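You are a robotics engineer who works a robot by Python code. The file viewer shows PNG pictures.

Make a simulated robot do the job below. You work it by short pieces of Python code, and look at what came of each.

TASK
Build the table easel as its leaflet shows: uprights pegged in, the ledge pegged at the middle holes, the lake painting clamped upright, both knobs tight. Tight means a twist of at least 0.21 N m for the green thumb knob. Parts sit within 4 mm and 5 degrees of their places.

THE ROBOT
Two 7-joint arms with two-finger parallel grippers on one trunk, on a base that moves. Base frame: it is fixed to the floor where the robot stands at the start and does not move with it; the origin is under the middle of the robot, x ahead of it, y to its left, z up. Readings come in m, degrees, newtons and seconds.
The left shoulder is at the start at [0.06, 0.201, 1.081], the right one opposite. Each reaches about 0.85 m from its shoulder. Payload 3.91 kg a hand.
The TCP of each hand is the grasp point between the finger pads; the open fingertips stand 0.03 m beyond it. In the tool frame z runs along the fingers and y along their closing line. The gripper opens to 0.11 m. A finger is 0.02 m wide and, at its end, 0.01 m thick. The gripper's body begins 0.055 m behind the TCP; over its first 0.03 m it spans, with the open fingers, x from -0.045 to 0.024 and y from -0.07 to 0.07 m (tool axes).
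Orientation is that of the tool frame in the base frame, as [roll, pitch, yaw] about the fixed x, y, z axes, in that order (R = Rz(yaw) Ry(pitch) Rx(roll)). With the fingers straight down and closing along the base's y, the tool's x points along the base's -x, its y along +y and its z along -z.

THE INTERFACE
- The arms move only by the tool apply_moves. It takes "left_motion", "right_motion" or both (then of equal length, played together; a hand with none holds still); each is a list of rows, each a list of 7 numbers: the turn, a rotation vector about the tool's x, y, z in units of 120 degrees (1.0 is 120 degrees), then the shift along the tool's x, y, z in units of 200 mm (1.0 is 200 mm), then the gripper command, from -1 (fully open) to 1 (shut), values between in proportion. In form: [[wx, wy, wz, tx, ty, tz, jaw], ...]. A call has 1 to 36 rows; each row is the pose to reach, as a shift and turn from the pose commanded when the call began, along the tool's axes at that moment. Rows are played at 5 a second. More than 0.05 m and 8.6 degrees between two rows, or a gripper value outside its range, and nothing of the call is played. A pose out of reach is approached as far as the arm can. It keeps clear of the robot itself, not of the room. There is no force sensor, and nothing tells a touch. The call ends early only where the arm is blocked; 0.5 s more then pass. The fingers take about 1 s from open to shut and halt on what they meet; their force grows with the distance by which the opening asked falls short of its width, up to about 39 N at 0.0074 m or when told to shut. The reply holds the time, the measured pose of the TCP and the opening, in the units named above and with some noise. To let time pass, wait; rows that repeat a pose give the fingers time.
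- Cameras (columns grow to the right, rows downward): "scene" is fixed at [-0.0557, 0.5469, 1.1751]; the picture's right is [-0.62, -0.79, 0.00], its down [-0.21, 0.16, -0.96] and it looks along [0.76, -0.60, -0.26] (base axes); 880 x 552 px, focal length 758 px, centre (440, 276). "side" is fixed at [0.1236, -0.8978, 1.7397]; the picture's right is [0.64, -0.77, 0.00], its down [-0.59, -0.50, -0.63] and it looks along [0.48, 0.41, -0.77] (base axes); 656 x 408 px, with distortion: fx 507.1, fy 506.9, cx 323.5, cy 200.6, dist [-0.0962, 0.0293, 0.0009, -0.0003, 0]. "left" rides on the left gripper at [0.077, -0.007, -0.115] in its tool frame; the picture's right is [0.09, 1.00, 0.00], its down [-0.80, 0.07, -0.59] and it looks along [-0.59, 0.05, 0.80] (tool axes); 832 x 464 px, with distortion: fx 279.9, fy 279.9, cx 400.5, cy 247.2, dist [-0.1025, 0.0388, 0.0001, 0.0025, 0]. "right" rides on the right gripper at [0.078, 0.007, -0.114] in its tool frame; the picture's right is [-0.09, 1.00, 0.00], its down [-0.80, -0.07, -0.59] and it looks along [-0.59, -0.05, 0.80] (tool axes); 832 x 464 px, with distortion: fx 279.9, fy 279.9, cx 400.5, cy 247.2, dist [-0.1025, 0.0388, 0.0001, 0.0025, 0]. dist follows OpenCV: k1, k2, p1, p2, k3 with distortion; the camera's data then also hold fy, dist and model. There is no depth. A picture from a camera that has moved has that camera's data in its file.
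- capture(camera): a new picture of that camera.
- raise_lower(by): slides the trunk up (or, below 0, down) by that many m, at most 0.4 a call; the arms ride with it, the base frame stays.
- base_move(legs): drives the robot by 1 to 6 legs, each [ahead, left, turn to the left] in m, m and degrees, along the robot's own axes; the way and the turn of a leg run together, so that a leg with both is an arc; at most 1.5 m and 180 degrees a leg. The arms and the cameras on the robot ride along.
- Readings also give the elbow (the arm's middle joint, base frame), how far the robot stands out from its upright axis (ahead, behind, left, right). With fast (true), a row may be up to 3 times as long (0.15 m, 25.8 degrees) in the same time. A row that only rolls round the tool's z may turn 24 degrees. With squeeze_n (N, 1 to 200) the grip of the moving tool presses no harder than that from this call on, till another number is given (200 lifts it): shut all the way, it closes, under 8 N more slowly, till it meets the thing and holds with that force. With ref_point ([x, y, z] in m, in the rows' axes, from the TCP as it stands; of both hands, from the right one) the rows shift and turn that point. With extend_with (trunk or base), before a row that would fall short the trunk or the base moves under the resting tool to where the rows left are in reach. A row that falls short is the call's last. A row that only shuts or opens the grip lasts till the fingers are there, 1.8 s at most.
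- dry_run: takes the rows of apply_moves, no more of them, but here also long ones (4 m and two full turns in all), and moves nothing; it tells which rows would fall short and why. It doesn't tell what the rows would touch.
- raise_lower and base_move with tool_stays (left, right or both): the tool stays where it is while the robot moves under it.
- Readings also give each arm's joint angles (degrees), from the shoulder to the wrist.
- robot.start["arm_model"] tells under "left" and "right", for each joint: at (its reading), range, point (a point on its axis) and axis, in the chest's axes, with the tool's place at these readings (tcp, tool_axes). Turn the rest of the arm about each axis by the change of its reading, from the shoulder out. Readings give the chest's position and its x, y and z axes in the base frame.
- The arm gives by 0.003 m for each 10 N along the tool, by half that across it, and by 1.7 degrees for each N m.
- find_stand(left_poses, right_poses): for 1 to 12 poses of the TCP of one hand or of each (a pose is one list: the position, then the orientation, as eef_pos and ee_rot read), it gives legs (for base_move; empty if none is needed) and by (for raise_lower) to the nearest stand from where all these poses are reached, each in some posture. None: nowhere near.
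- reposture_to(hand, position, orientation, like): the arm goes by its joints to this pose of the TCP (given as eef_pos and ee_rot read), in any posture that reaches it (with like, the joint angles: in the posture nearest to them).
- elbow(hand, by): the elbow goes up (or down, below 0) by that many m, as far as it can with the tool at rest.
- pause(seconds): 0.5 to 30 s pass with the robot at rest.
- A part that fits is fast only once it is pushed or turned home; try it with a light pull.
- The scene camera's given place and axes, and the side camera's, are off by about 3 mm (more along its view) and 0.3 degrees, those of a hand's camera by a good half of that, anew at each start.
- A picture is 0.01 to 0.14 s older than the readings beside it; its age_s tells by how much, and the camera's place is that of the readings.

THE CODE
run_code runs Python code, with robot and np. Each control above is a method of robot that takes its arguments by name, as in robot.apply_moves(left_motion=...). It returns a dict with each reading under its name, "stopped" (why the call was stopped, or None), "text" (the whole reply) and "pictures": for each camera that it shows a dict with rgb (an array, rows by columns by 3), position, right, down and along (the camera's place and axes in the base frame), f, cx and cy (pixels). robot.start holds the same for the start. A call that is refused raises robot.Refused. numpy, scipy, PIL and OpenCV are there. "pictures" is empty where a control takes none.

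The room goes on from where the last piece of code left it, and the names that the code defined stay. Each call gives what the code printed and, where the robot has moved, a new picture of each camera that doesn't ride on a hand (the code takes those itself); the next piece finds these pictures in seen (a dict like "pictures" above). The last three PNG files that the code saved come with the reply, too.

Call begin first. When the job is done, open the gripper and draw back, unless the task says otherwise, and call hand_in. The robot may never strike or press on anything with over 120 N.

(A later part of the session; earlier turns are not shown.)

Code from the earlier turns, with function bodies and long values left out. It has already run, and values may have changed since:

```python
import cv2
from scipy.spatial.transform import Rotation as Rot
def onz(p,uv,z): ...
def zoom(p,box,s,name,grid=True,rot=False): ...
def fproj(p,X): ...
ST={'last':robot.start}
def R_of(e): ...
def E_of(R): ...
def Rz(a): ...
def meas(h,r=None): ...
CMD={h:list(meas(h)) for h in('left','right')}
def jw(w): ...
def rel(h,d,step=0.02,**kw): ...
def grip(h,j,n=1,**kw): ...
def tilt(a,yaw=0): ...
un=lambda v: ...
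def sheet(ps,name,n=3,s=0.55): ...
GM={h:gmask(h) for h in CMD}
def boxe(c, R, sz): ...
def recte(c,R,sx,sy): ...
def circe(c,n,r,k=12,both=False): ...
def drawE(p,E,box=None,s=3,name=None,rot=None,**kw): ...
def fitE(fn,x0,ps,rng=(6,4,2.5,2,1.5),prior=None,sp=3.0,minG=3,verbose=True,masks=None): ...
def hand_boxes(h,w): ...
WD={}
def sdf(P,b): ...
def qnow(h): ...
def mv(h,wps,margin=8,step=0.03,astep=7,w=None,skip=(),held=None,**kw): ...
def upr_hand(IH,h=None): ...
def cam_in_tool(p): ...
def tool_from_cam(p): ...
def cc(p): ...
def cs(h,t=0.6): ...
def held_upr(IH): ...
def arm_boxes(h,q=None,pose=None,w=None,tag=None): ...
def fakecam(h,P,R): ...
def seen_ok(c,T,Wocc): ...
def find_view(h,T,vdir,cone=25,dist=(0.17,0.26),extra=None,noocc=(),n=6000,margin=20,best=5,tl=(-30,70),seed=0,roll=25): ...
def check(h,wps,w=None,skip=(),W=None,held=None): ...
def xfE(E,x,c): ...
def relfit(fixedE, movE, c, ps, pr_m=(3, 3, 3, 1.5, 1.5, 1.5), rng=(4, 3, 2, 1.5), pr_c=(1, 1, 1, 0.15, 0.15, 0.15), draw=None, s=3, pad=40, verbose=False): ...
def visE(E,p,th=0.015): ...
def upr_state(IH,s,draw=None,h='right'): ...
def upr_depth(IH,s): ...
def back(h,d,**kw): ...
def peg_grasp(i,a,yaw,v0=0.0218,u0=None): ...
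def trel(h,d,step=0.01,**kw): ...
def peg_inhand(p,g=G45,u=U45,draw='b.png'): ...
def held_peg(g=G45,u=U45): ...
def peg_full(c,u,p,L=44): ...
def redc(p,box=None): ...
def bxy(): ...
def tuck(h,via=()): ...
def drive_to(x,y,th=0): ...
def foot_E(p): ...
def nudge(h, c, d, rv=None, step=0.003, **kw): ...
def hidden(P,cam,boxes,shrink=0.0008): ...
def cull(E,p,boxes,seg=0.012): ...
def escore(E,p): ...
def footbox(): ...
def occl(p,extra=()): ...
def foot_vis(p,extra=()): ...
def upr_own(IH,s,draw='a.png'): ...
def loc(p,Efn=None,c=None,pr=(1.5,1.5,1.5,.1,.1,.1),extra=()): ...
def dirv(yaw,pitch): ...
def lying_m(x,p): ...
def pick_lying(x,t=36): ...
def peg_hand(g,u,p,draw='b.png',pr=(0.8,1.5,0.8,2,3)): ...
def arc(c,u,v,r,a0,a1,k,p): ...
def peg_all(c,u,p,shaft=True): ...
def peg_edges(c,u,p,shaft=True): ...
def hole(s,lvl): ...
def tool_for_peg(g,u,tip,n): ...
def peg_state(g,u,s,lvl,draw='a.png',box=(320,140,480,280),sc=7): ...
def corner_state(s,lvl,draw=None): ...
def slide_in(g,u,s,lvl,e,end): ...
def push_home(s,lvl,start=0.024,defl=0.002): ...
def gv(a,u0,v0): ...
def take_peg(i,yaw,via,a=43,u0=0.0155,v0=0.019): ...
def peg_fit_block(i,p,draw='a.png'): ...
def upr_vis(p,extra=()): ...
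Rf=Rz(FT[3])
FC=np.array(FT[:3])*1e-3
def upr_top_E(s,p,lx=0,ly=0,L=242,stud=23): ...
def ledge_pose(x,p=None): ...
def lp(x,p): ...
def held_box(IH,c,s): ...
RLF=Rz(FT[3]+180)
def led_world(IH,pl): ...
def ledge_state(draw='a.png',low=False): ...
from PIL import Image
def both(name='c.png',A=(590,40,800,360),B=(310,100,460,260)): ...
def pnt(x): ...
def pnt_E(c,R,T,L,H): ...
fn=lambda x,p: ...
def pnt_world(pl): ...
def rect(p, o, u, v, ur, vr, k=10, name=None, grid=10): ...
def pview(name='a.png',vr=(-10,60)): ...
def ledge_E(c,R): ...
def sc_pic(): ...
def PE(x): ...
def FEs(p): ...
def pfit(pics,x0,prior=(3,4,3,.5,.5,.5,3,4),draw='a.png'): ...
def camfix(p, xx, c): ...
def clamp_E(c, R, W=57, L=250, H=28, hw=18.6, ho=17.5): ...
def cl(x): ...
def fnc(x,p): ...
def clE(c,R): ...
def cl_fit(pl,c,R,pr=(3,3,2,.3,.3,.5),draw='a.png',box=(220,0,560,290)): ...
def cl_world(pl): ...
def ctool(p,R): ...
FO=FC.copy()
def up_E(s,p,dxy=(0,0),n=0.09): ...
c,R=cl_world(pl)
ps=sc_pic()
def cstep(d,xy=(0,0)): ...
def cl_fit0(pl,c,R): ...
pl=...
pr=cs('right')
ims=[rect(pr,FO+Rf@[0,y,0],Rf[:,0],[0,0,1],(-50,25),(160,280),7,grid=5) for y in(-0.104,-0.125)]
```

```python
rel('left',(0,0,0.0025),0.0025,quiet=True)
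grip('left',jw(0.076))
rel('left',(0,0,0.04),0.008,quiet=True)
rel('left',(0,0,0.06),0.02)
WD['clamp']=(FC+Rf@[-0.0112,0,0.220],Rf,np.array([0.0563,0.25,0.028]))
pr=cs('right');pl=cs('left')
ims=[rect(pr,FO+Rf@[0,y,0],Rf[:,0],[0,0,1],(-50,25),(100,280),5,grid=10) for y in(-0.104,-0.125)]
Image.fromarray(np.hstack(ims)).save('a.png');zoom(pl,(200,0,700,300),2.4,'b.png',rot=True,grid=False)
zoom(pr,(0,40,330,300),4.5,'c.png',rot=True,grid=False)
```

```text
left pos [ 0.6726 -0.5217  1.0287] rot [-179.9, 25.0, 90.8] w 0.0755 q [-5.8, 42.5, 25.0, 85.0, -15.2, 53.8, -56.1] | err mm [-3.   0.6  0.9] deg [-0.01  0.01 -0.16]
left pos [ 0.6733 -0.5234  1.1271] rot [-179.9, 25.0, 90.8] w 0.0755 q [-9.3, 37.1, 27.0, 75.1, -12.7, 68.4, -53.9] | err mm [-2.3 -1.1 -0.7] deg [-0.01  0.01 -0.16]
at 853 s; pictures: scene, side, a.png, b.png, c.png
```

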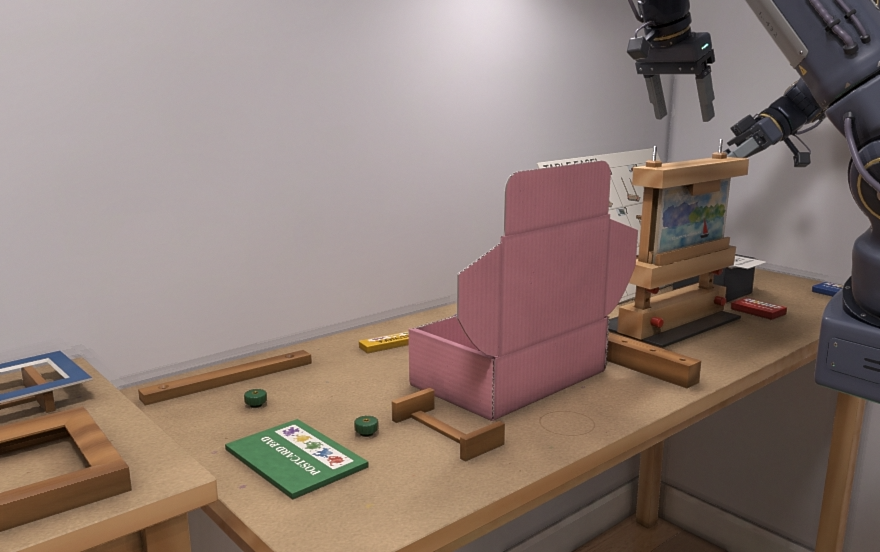

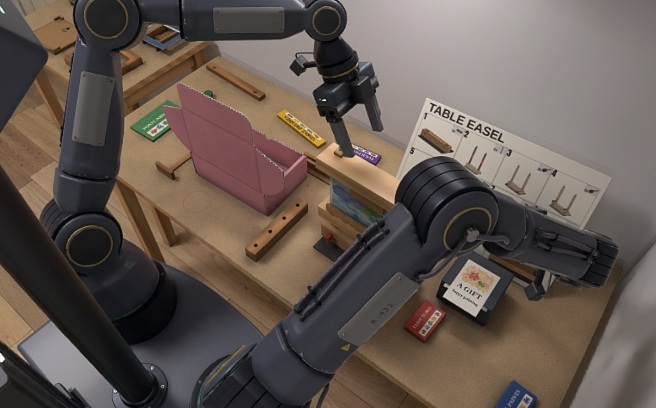

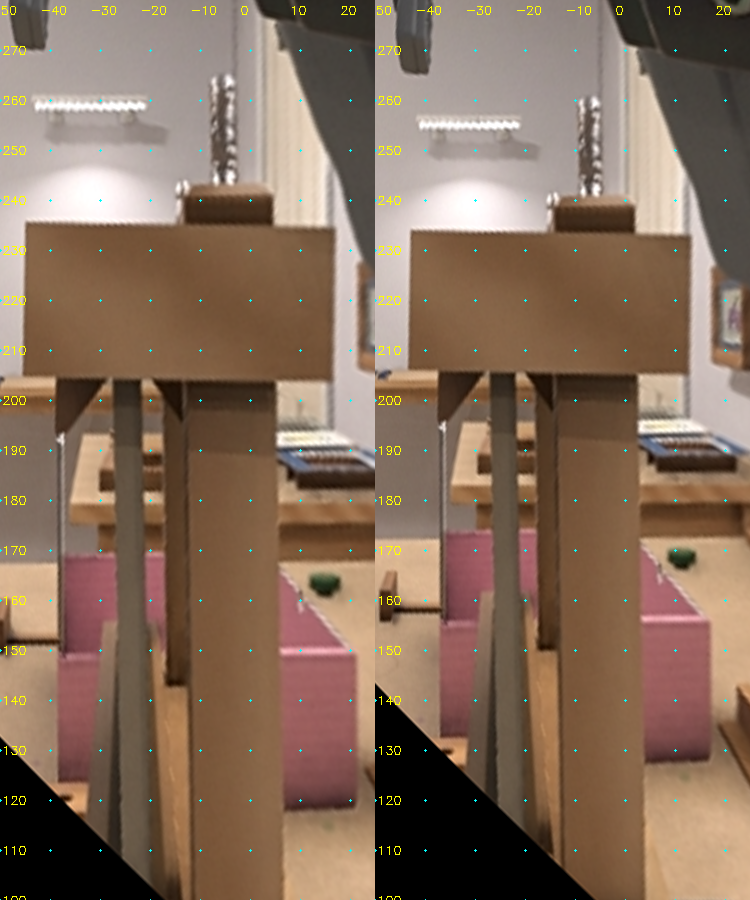

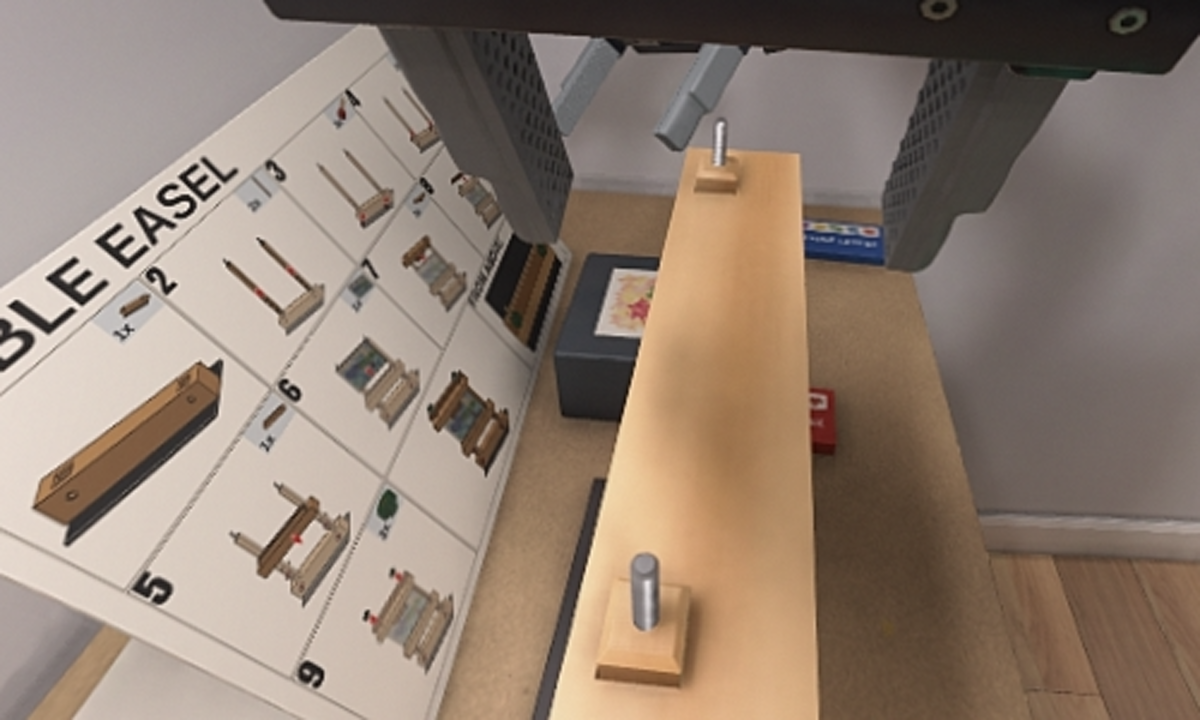

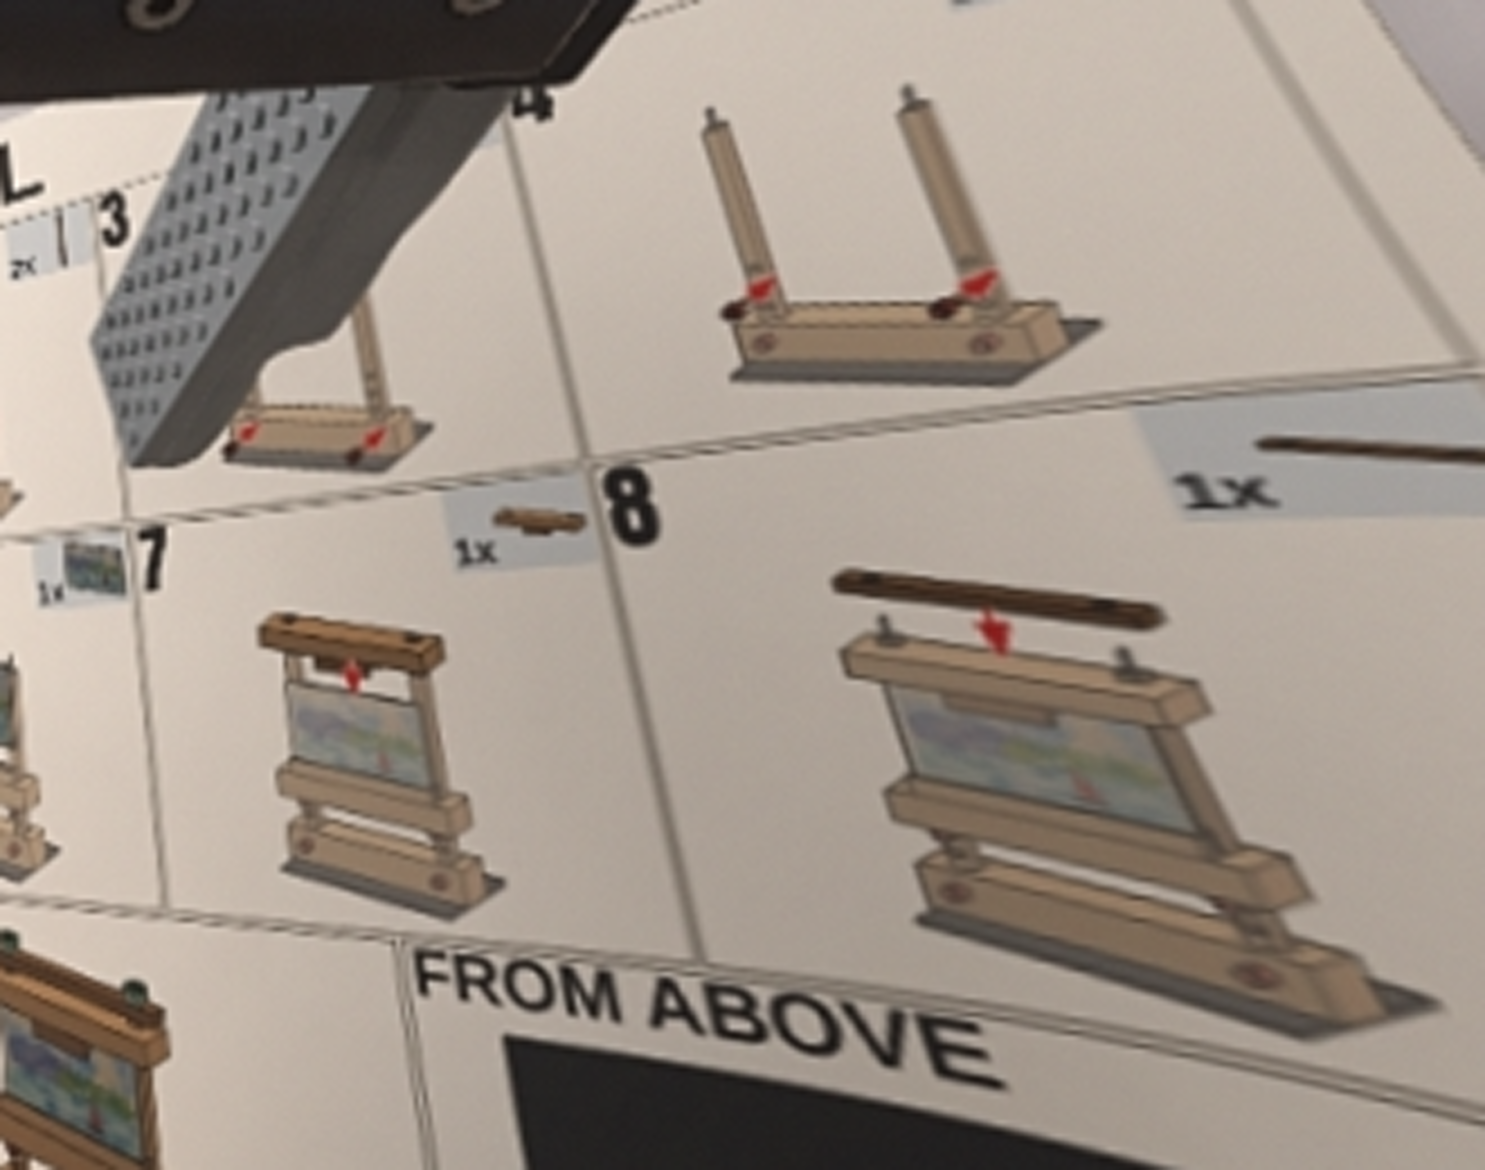

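```python
mv('right',[((0.65,-0.83,1.02),R_of([160,52,-138])),((0.52,-0.79,1.08),R_of([168,45,-140]))],margin=20)
tuck('right')
tuck('left',via=[((0.60,-0.45,1.16),tilt(15,-60))])
print(qnow('left'),qnow('right'),WD['wall'])
drive_to(0.10,-0.497);drive_to(0.10,-0.11);drive_to(0.245,-0.11)
```

```text
check right [(39.3, 'clamp'), (51.1, 'wallr/arm'), (61.0, 'uR'), (71.8, 'paint')] ikerr 0.0002 lim 29 q [-34. -11. -64. 119.  24.  56. -91.]
right pos [ 0.5206 -0.7884  1.0789] rot [168.1, 45.0, -139.9] w 0.1102 q [-32.7, -10.0, -61.9, 119.1, 24.2, 56.6, -91.2] | err mm [ 0.6  1.6 -1.1] deg [-0.05 -0.05  0.03]
check right [(135.7, 'wallr/arm'), (143.4, 'clamp'), (174.7, 'uR'), (199.2, 'wallr')] ikerr 0.0001 lim 31 q [ -6. -17.  -6. 116. -22.  81.   4.]
right pos [ 0.4422 -0.7972  1.1298] rot [-179.9, 0.5, 179.9] w 0.1102 q [-5.0, -17.3, -4.8, 116.5, -21.9, 80.9, 3.8] | err mm [ 1.6  0.1 -0.2] deg [-0.1 -0.5 -0.1]
check left [(50.3, 'uL'), (73.6, 'clamp'), (78.5, 'lid'), (106.3, 'paint')] ikerr 0.0 lim 35 q [  3. -17.   1. 116. -20.  80.   2.]
left pos [ 0.4412 -0.1987  1.1291] rot [179.9, 0.0, 179.8] w 0.0755 q [2.8, -16.8, 1.3, 116.4, -20.1, 80.4, 1.6] | err mm [ 0.7 -1.4 -0.9] deg [ 0.1 -0.  -0.2]
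[  2.8 -16.8   1.3 116.4 -20.1  80.4   1.6] [ -5.  -17.2  -4.9 116.4 -21.8  80.9   3.6] (array([ 1.075, -0.385,  1.2  ]), array([[ 0.9993, -0.0366,  0.    ],
       [ 0.0366,  0.9993,  0.    ],
       [ 0.    ,  0.    ,  1.    ]]), array([0.1, 4. , 2.4]))
None [0.1009, -0.4975, -0.3] [0.315, 0.287, 0.37, 0.383] [0.0992, -0.4963, 1.0818]
None [0.0986, -0.1082, 0.0] [0.316, 0.287, 0.37, 0.384] [0.0978, -0.1123, 1.08]
None [0.2436, -0.1133, -0.0] [0.316, 0.287, 0.37, 0.383] [0.246, -0.1154, 1.0816]
at 868 s; pictures: scene, side
```

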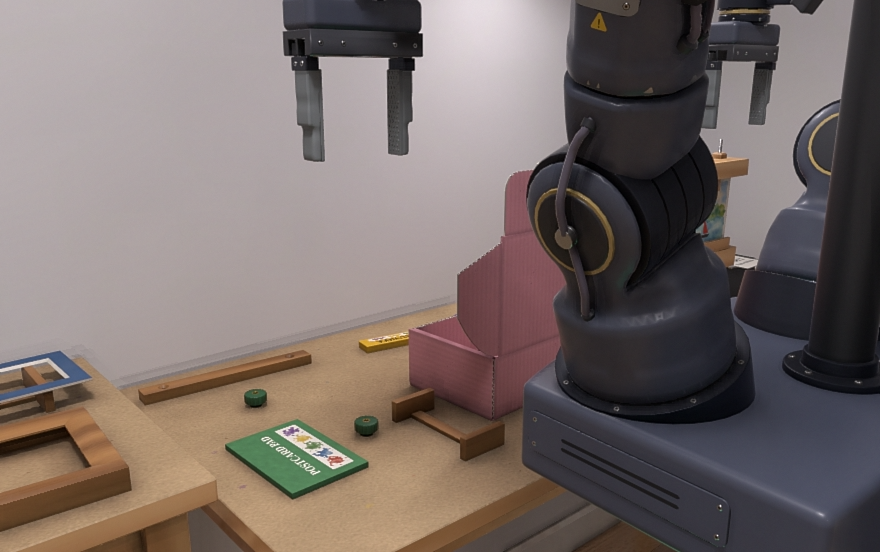

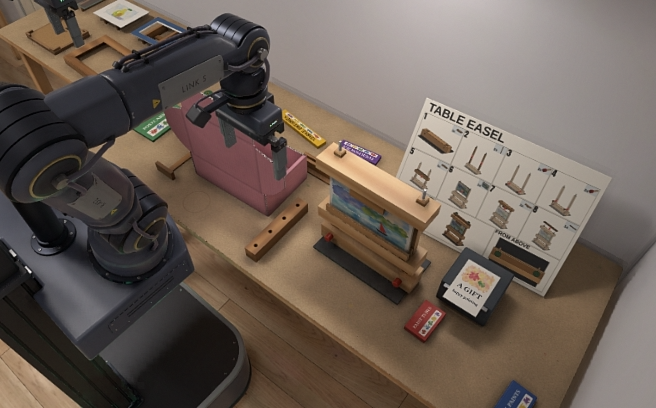

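```python
grip('left',jw(0.09),quiet=True)
mv('left',[((0.70,0.17,1.02),tilt(0,0)),((0.80,0.15,0.90),tilt(0,0))],margin=20);TV=[cs('left')]
mv('left',[((0.89,0.15,0.85),tilt(0,0))],margin=20);TV.append(cs('left'))
mv('left',[((0.86,0.18,0.88),tilt(0,-45)),((0.88,0.20,0.87),tilt(0,-88))],margin=20);TV.append(cs('left'))
mv('left',[((0.88,0.08,0.85),tilt(0,-88))],margin=20);TV.append(cs('left'))
sheet(TV,'a.png',n=2,s=1.0)
```

```text
check left [(112.0, 'knobB'), (128.0, 'table'), (134.9, 'flap4'), (143.3, 'flap5')] ikerr 0.0 lim 36 q [  5.  47.  -1.  79. -24.  54.   9.]
left pos [0.7985 0.1496 0.9014] rot [179.9, -0.1, 179.9] w 0.0896 q [4.9, 46.6, -1.6, 80.5, -23.9, 53.3, 8.4] | err mm [-1.5 -0.4  1.4] deg [ 0.1  0.1 -0.1]
check left [(66.9, 'topbar'), (68.0, 'wall'), (69.3, 'knobB'), (92.3, 'table')] ikerr 0.0 lim 48 q [  7.  66.  -0.  50. -22.  63.   4.]
left pos [0.8878 0.1498 0.8494] rot [179.9, -0.2, 179.8] w 0.0896 q [6.5, 65.6, -0.5, 51.6, -22.2, 62.4, 3.4] | err mm [-2.2 -0.2 -0.6] deg [ 0.1  0.2 -0.2]
check left [(53.4, 'wall'), (70.6, 'topbar'), (73.6, 'knobB')] ikerr 0.0001 lim 48 q [ 17.  63.  15.  51. -37.  67. -83.]
left pos [0.8767 0.2004 0.8668] rot [-180.0, -0.1, 91.9] w 0.0896 q [17.0, 62.3, 14.6, 52.7, -36.1, 66.4, -83.6] | err mm [-3.3  0.4 -3.2] deg [ 0.1  0.  -0.1]
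check left [(53.9, 'wall'), (64.0, 'topbar'), (68.5, 'knobB'), (78.0, 'table')] ikerr 0.0002 lim 49 q [  6.  67.  14.  56. -37.  63. -70.]
left pos [0.877  0.0812 0.8476] rot [-179.9, -0.2, 92.0] w 0.0896 q [7.1, 66.5, 14.9, 56.9, -38.7, 63.1, -69.2] | err mm [-3.   1.2 -2.4] deg [0.2  0.11 0.  ]
at 880 s; pictures: scene, side, a.png
```

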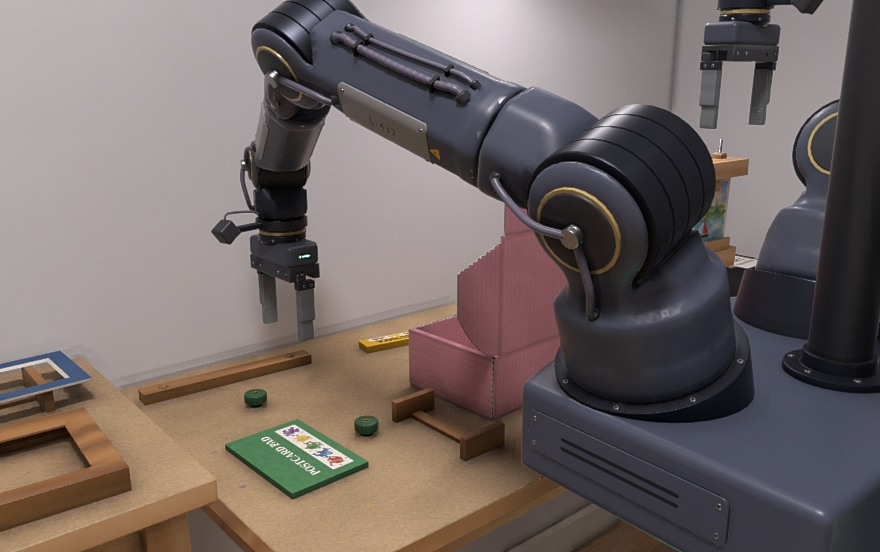

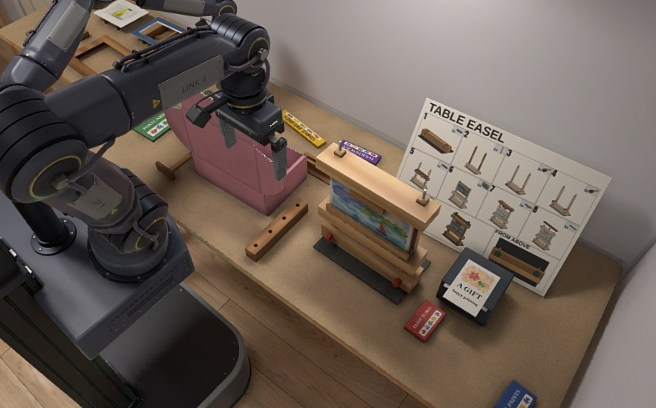

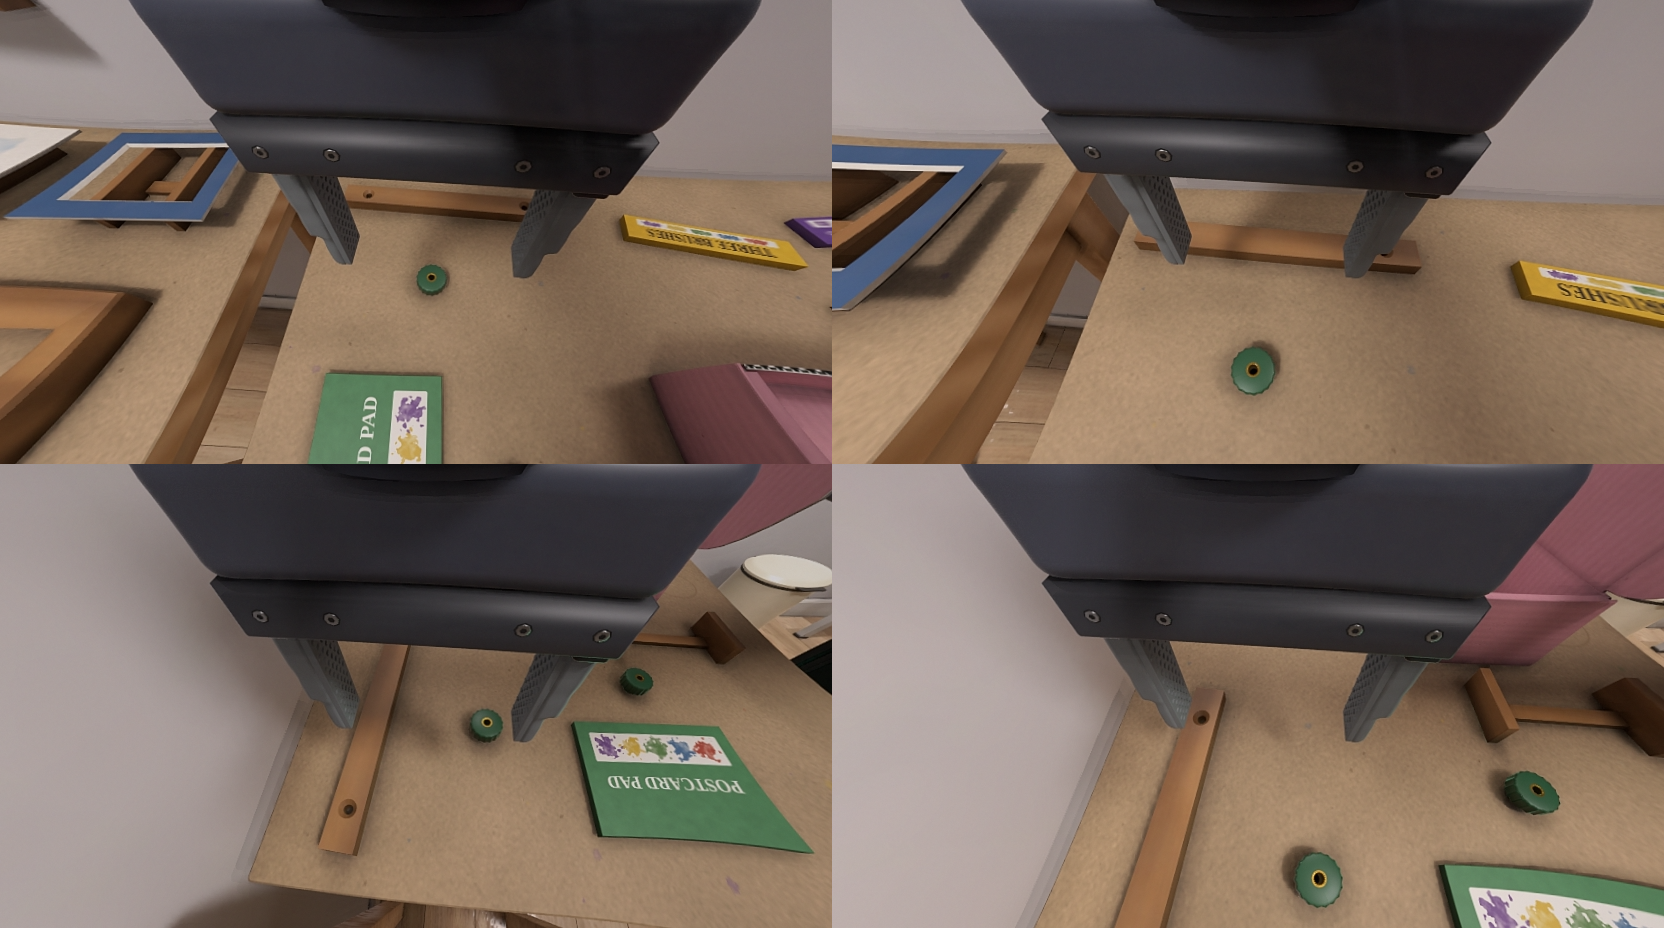

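```python
zoom(TV[2],(420,20,620,300),4,'a.png');zoom(TV[3],(420,0,640,260),4,'b.png');zoom(TV[0],(500,100,620,220),6,'c.png')
```

```text
at 880 s; pictures: a.png, b.png, c.png
```

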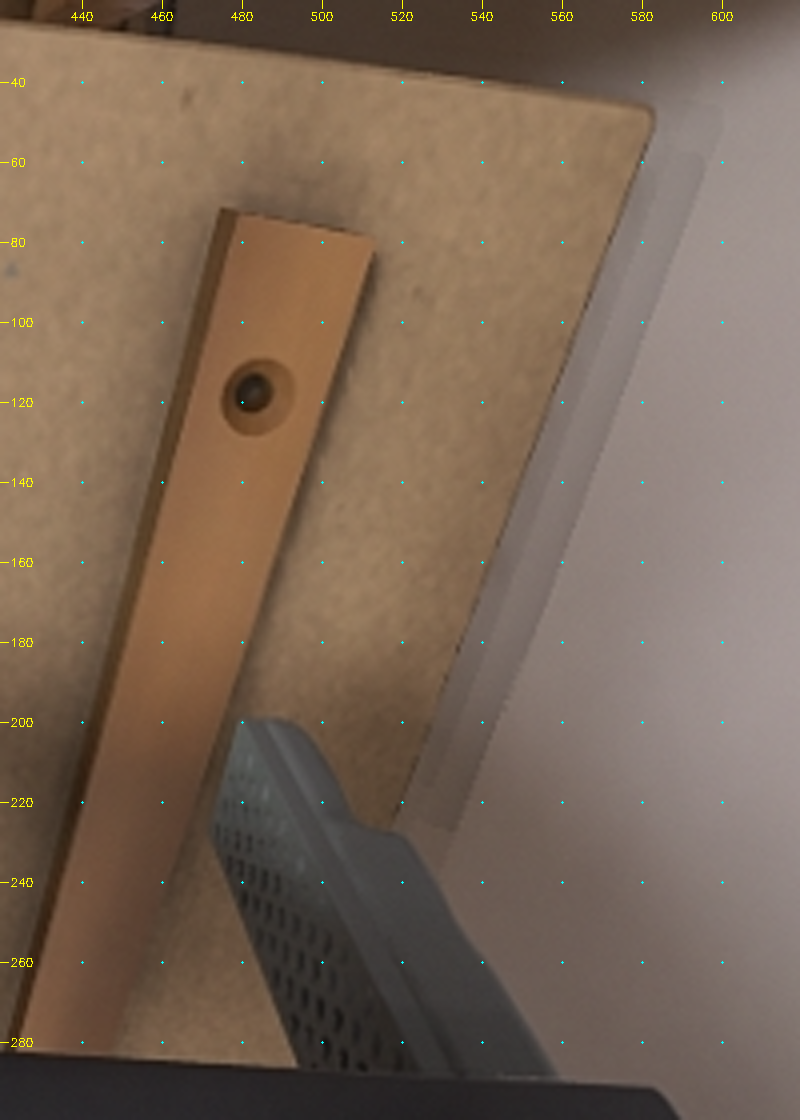

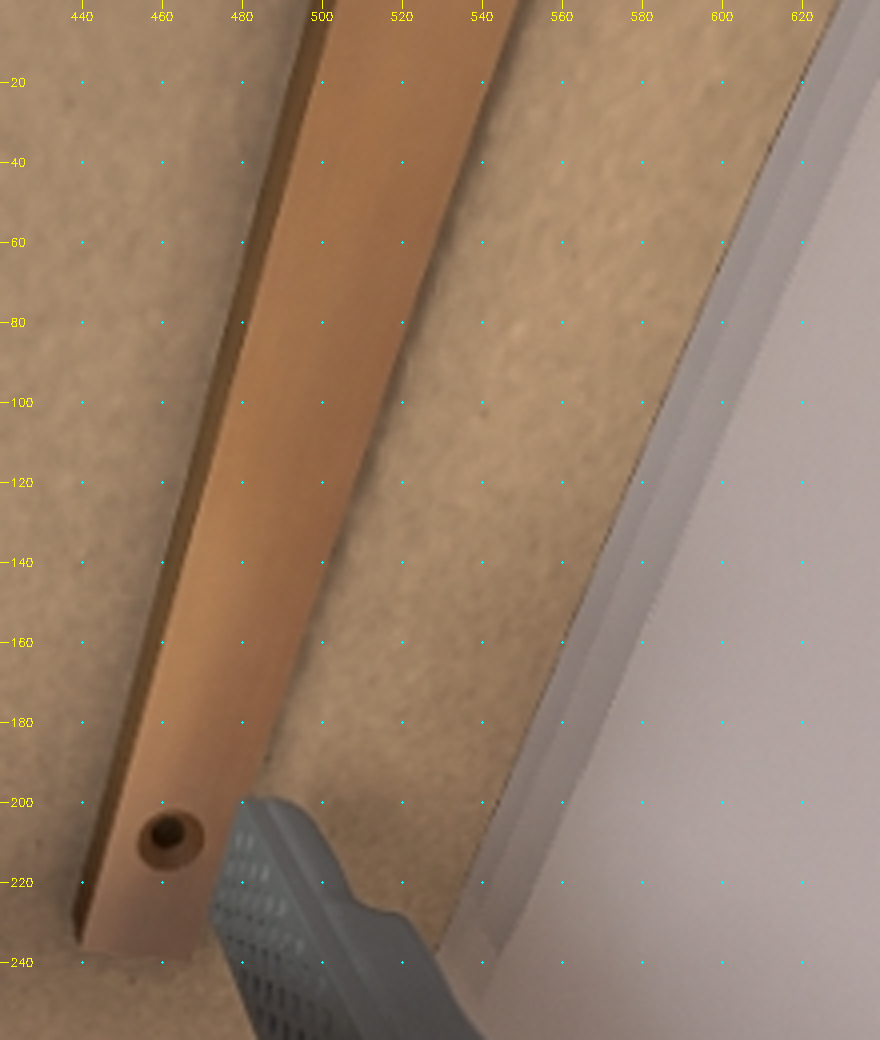

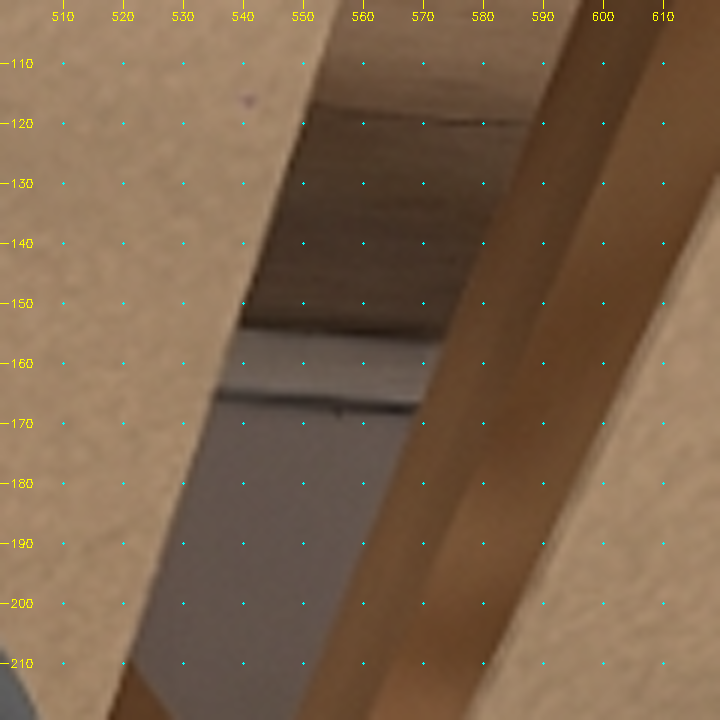

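```python
print('baseboard foot',onz(TV[0],[(542,154.5),(570,156.5)],0))
for z in(0.08,0.1,0.12): print('baseboard top',z,onz(TV[0],[(552,166.3)],z))
print('table back',onz(TV[2],[(582,52),(520,220)],0.741),onz(TV[3],[(628,2),(530,235)],0.741))
a=onz(TV[2],[(479,72.3),(513.3,79),(484,118.6)],0.753);b=onz(TV[3],[(440,237),(467,239),(462.3,209.5)],0.753);print(a,b,np.linalg.norm(a[2]-b[2]))
d=a[2]-b[2];yaw=np.degrees(np.arctan2(-d[0],d[1]));B0=(a[2]+b[2])/2;BR0=Rz(yaw);print(yaw,B0)
def bar_E(c,R,W=26,L=250,H=12,rc=6.5,hs=190):
    E=boxe(c-R[:,2]*H/2e3,R,np.array([W,L,H])*1e-3)
    for s in(-1,1): E+=circe(c+R[:,1]*s*hs/2e3,R,rc*1e-3)
    return E
```

```text
baseboard foot [[0.9974 0.706  0.    ]
 [0.9928 0.8177 0.    ]]
baseboard top 0.08 [[1.0127 0.7137 0.08  ]]
baseboard top 0.1 [[1.0065 0.7015 0.1   ]]
baseboard top 0.12 [[1.0003 0.6893 0.12  ]]
table back [[1.0047 0.2961 0.741 ]
 [1.0103 0.151  0.741 ]] [[1.0078 0.2022 0.741 ]
 [1.0145 0.0266 0.741 ]]
[[0.9295 0.2726 0.753 ]
 [0.9556 0.272  0.753 ]
 [0.942  0.2421 0.753 ]] [[0.9242 0.0212 0.753 ]
 [0.9494 0.0221 0.753 ]
 [0.9374 0.0515 0.753 ]] 0.19067305919109764
-1.3767332098505674 [0.9397 0.1468 0.753 ]
at 880 s; pictures: none, as the robot has not moved
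```

```python
def bar_E(c,R,W=26,L=250,H=12,rc=6.5,hs=190):
    E=boxe(c-R[:,2]*H/2e3,R,np.array([W,L,H])*1e-3)
    for s in(-1,1): E+=circe(c+R[:,1]*s*hs/2e3,R[:,2],rc*1e-3)
    return E
def bl(x): return B0+np.array(x[:3])*1e-3,Rz(x[3])@BR0
def fmask(p,w=None):
    # mask out the fingers
    m=(GM[p['cam']]>0).astype(np.uint8).copy();P,R=p['tcp'];w=ST['last'][p['cam']+'_grip_width'] if w is None else w
    for c,r,s in hand_boxes(p['cam'],w)[:4]:
        X=np.array([P+R@(c+r@(np.array(k)*(s/2+0.001))) for k in itertools.product((-1,1),repeat=3)]);uv=fproj(p,X)
        cv2.fillConvexPoly(m,cv2.convexHull(np.round(uv).astype(np.int32)),0)
    return m
import itertools
print(GM['left'].shape,GM['left'].mean())
for p in TV: p['mask']=fmask(p,0.0896)
def fnb(x,p):
    i=[id(q) for q in TV].index(id(p));return xfE(bar_E(*bl(x),x[4],x[5],x[6],x[7]),x[8+6*i:14+6*i],B0)
xb=fitE(fnb,[0]*4+[26,250,12,6.5]+[0]*24,TV,prior=[3,3,3,1,1,1,3,1]+[1,1,1,.15,.15,.15]*4,rng=(4,3,2,1.5))
BC,BR=bl(xb);print(BC,E_of(BR))
Image.fromarray(np.hstack([drawE(TV[2],fnb(xb,TV[2]),(410,40,540,290),4),drawE(TV[3],fnb(xb,TV[3]),(420,0,560,250),4)])).save('a.png')
drawE(TV[1],fnb(xb,TV[1]),(220,160,560,270),4,'b.png')
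```

```text
(464, 832) 182.46614410643235
fit [ -1.13  -0.03   2.47   0.02  26.14 249.97  15.05   7.18  -0.11   0.23   0.63  -0.01  -0.01   0.02  -0.9   -0.78   0.2   -0.04  -0.01   0.03   0.54   0.29
  -0.21  -0.01   0.    -0.06   0.34   0.26  -0.34   0.01   0.     0.01] n 691 med 0.11 sd [0.71 0.61 1.14 0.09 0.17 0.58 0.25 0.17 0.69 0.7  0.83 0.13 0.15 0.12 0.61 0.7  0.78 0.14 0.15 0.11 0.56 0.61 0.84 0.14 0.15 0.1  0.56 0.68 0.78 0.14 0.15
 0.1 ]
[0.9386 0.1468 0.7555] [ 0.      0.     -1.3547]
at 880 s; pictures: a.png, b.png
```

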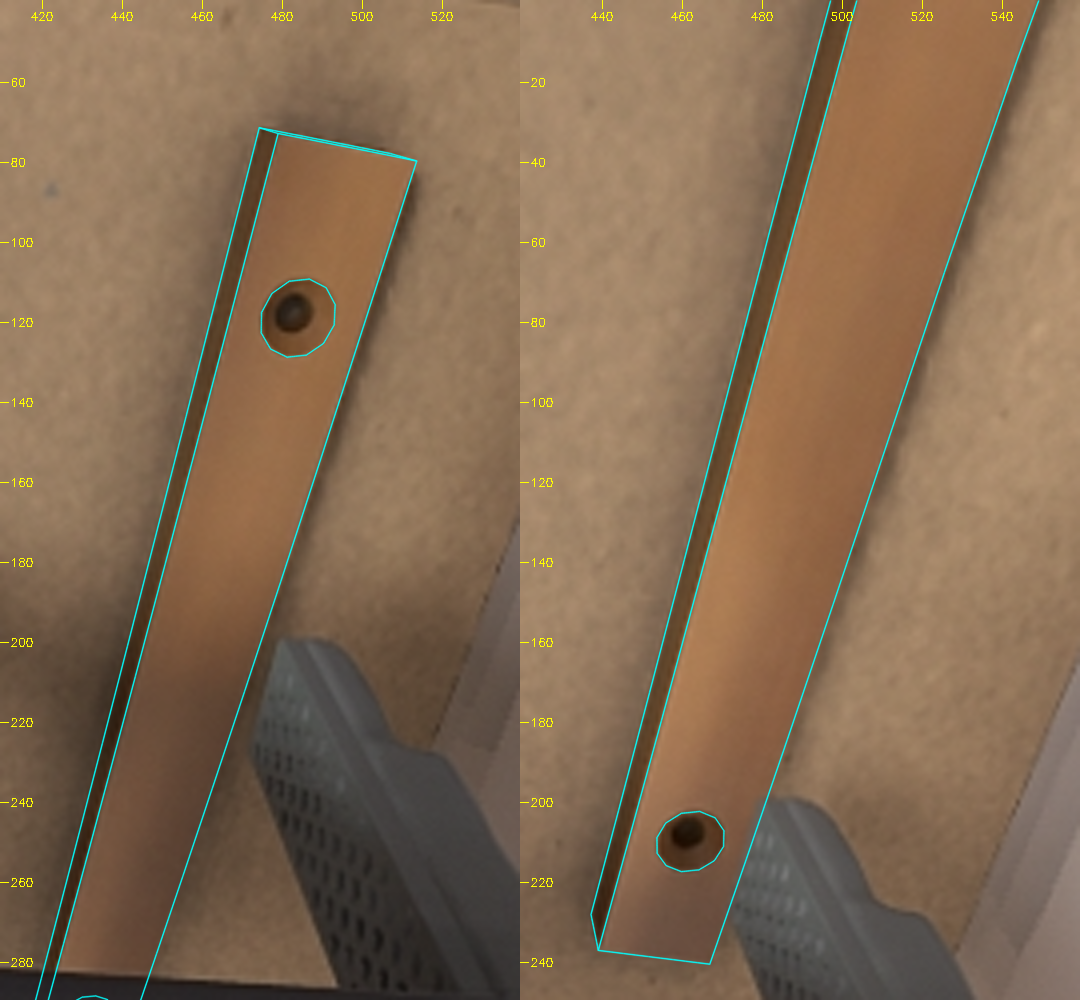

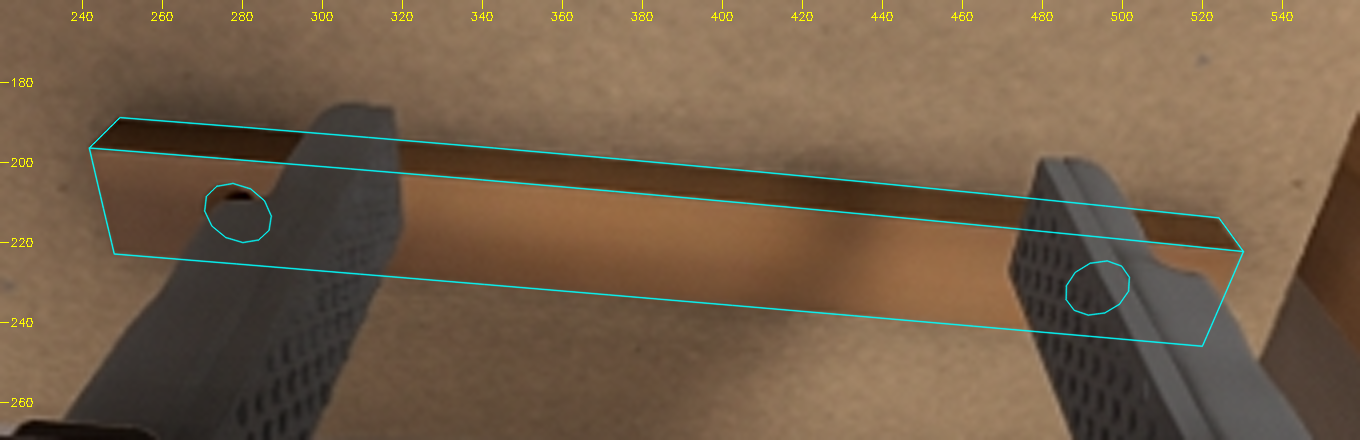

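```python
WD['wall']=(WD['wall'][0]+[0.018,0,0],WD['wall'][1],WD['wall'][2])
WD['topbar']=(BC-[0,0,0.0075],BR,np.array([0.026,0.25,0.015]))
grip('left',jw(0.046),quiet=True)
Rg=tilt(0,-90-1.35);PG=BC+BR@[0,0.022,0];PG[2]=0.7745
mv('left',[(PG+[-0.025,0,0.07],Rg),(PG+[-0.005,0,0.05],Rg),(PG+[0,0,0.028],Rg)],margin=8,step=0.012)
def bE(c,R): return bar_E(c,R,26.1,250,15,7.2)
def bar_fit(pl,c,R,pr=(3,3,2,.3,.3,.5),draw='a.png',box=(280,0,560,290),verbose=True):
    pl['mask']=fmask(pl);E=bE(c,R);fn=lambda x,p:xfE(E,x,c)
    x=fitE(fn,np.zeros(6),[pl],prior=pr,rng=(5,3,2,1.5),verbose=verbose)
    if draw: drawE(pl,fn(x,pl),box,3.4,draw)
    return c+x[:3]*1e-3,Rot.from_rotvec(np.radians(x[3:6])).as_matrix()@R
pl=cs('left');c,R=bar_fit(pl,BC,BR,box=(280,0,700,300))
print('tcp-cmd',np.round((pl['tcp'][0]-CMD['left'][0])*1e3,1),'grip point in tool',np.round(pl['tcp'][1].T@(c+R@[0,0.022,0]-pl['tcp'][0])*1e3,1))
```

```text
check left [(12.2, 'wall'), (19.7, 'topbar'), (30.5, 'table'), (59.0, 'knobB')] ikerr 0.0 lim 14 q [ 11.  86.  17.  16. -38.  77. -94.]
left pos [0.939  0.1684 0.7994] rot [-179.6, -0.2, 88.8] w 0.0459 q [11.7, 85.5, 16.0, 17.9, -37.1, 76.0, -93.0] | err mm [-0.1 -0.4 -3.1] deg [0.21 0.4  0.15]
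fit [ 0.21  0.4   0.65  0.03 -0.    0.12] n 127 med 0.16 sd [0.1  0.14 0.72 0.28 0.3  0.07]
tcp-cmd [-0.   2.4 -2. ] grip point in tool [-2.2  0.5 44.4]
at 885 s; pictures: scene, side, a.png
```

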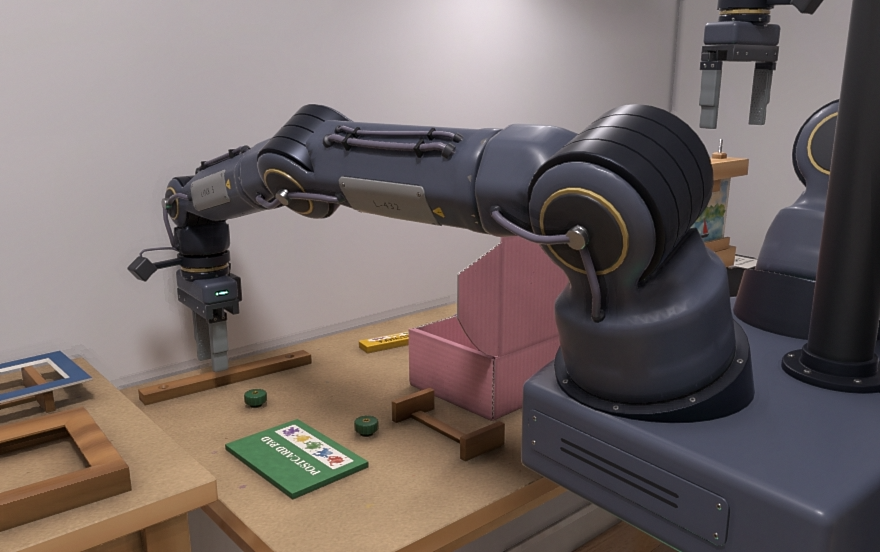

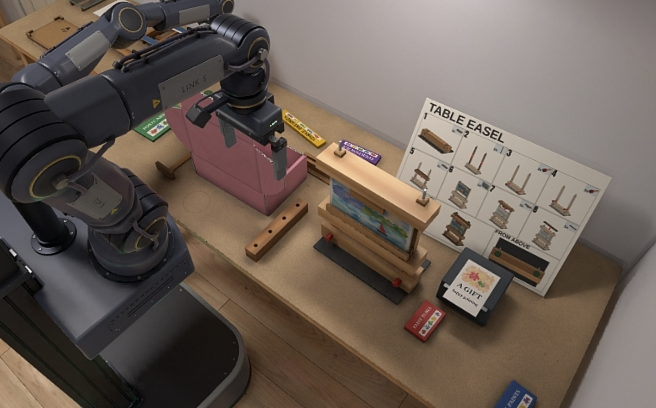

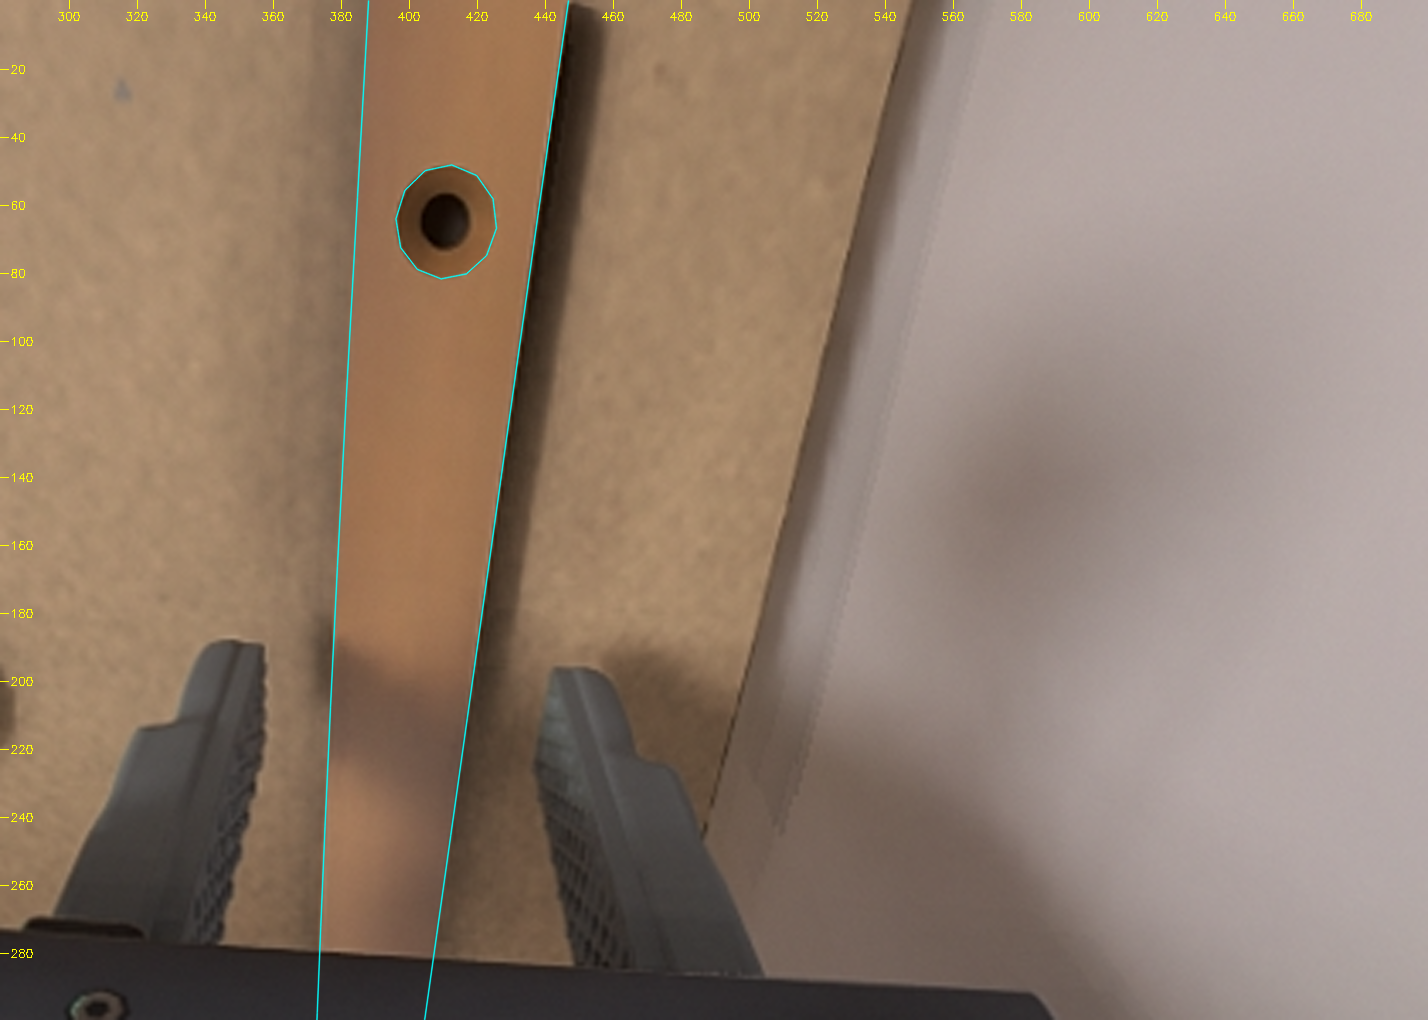

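```python
P=CMD['left'][0]
mv('left',[(P+[0,0,-0.018],None)],margin=3,step=0.006,skip=('topbar',))
pl=cs('left');c,R=bar_fit(pl,c,R,draw=None);e=pl['tcp'][1].T@(c+R@[0,0.022,0]-pl['tcp'][0]);print(np.round(e*1e3,1))
trel('left',(0,e[1],e[2]-0.0185),0.004)
pl=cs('left');c,R=bar_fit(pl,c,R,draw=None);e=pl['tcp'][1].T@(c+R@[0,0.022,0]-pl['tcp'][0]);print(np.round(e*1e3,1))
if e[2]<0.0215 and abs(e[1])<0.003:
    grip('left',1,squeeze_n=12);grip('left',1,squeeze_n=200)
    rel('left',(-0.003,0,0.015),0.004);rel('left',(-0.04,0,0.05),0.012)
    pl=cs('left');P,Rt=pl['tcp'];c,R=bar_fit(pl,P+Rt@[e[0]-0.022,0,e[2]],Rt@np.array([[0,1,0],[1,0,0],[0,0,-1.]]),pr=(1,2,1.5,.5,.5,.3))
    IHB=(Rt.T@(c-P),Rt.T@R);print(IHB)
```

```text
check left [(12.2, 'wall'), (12.5, 'table'), (52.6, 'knobB')] ikerr 0.0001 lim 11 q [ 11.  89.  16.  13. -37.  76. -95.]
left pos [0.9375 0.1688 0.7835] rot [-179.7, -0.1, 88.8] w 0.0459 q [11.8, 88.0, 15.9, 15.8, -37.0, 75.3, -93.6] | err mm [-1.6  0.  -1. ] deg [0.11 0.3  0.15]
fit [ 1.27 -1.95 -0.12  0.02 -0.   -0.01] n 121 med 0.16 sd [0.11 0.12 0.64 0.28 0.3  0.08]
[-1.2  0.8 27.2]
left pos [0.9382 0.1685 0.774 ] rot [-179.7, -0.1, 88.8] w 0.0459 q [11.7, 90.1, 15.9, 12.7, -36.9, 75.9, -94.6] | err mm [-1.7 -0.2 -1.8] deg [0.11 0.3  0.15]
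fit [-1.72  0.77 -0.5   0.01 -0.   -0.08] n 121 med 0.19 sd [0.11 0.1  0.6  0.28 0.3  0.08]
[-1.4 -0.1 18. ]
left pos [0.9385 0.1687 0.7739] rot [-179.9, -0.1, 88.9] w 0.0253 q [11.9, 89.8, 15.8, 13.4, -36.9, 75.3, -94.4] | err mm [-1.4 -0.  -1.9] deg [0.1  0.1  0.25]
left pos [0.9385 0.1686 0.7739] rot [-179.9, -0.1, 88.9] w 0.0249 q [11.8, 90.0, 15.8, 13.0, -36.8, 75.5, -94.5] | err mm [-1.4 -0.1 -1.9] deg [0.1  0.1  0.25]
left pos [0.9352 0.1681 0.7884] rot [-179.9, -0.1, 88.9] w 0.0249 q [12.2, 85.6, 15.5, 19.9, -36.9, 73.9, -92.4] | err mm [-1.7 -0.6 -2.4] deg [0.1  0.1  0.25]
left pos [0.8956 0.1704 0.8384] rot [-180.0, 0.0, 88.8] w 0.0249 q [14.3, 68.7, 14.6, 47.2, -37.2, 66.2, -84.5] | err mm [-1.3  1.7 -2.4] deg [0.   0.   0.15]
fit [ 0.62 -0.83  0.1  -0.01 -0.01 -0.12] n 90 med 0.11 sd [0.17 0.1  0.76 0.43 0.5  0.11]
(array([-0.0242,  0.0006,  0.0179]), array([[-0.0021,  1.    ,  0.0002],
       [ 1.    ,  0.0021, -0.0001],
       [-0.0001,  0.0002, -1.    ]]))
at 894 s; pictures: scene, side, a.png
```

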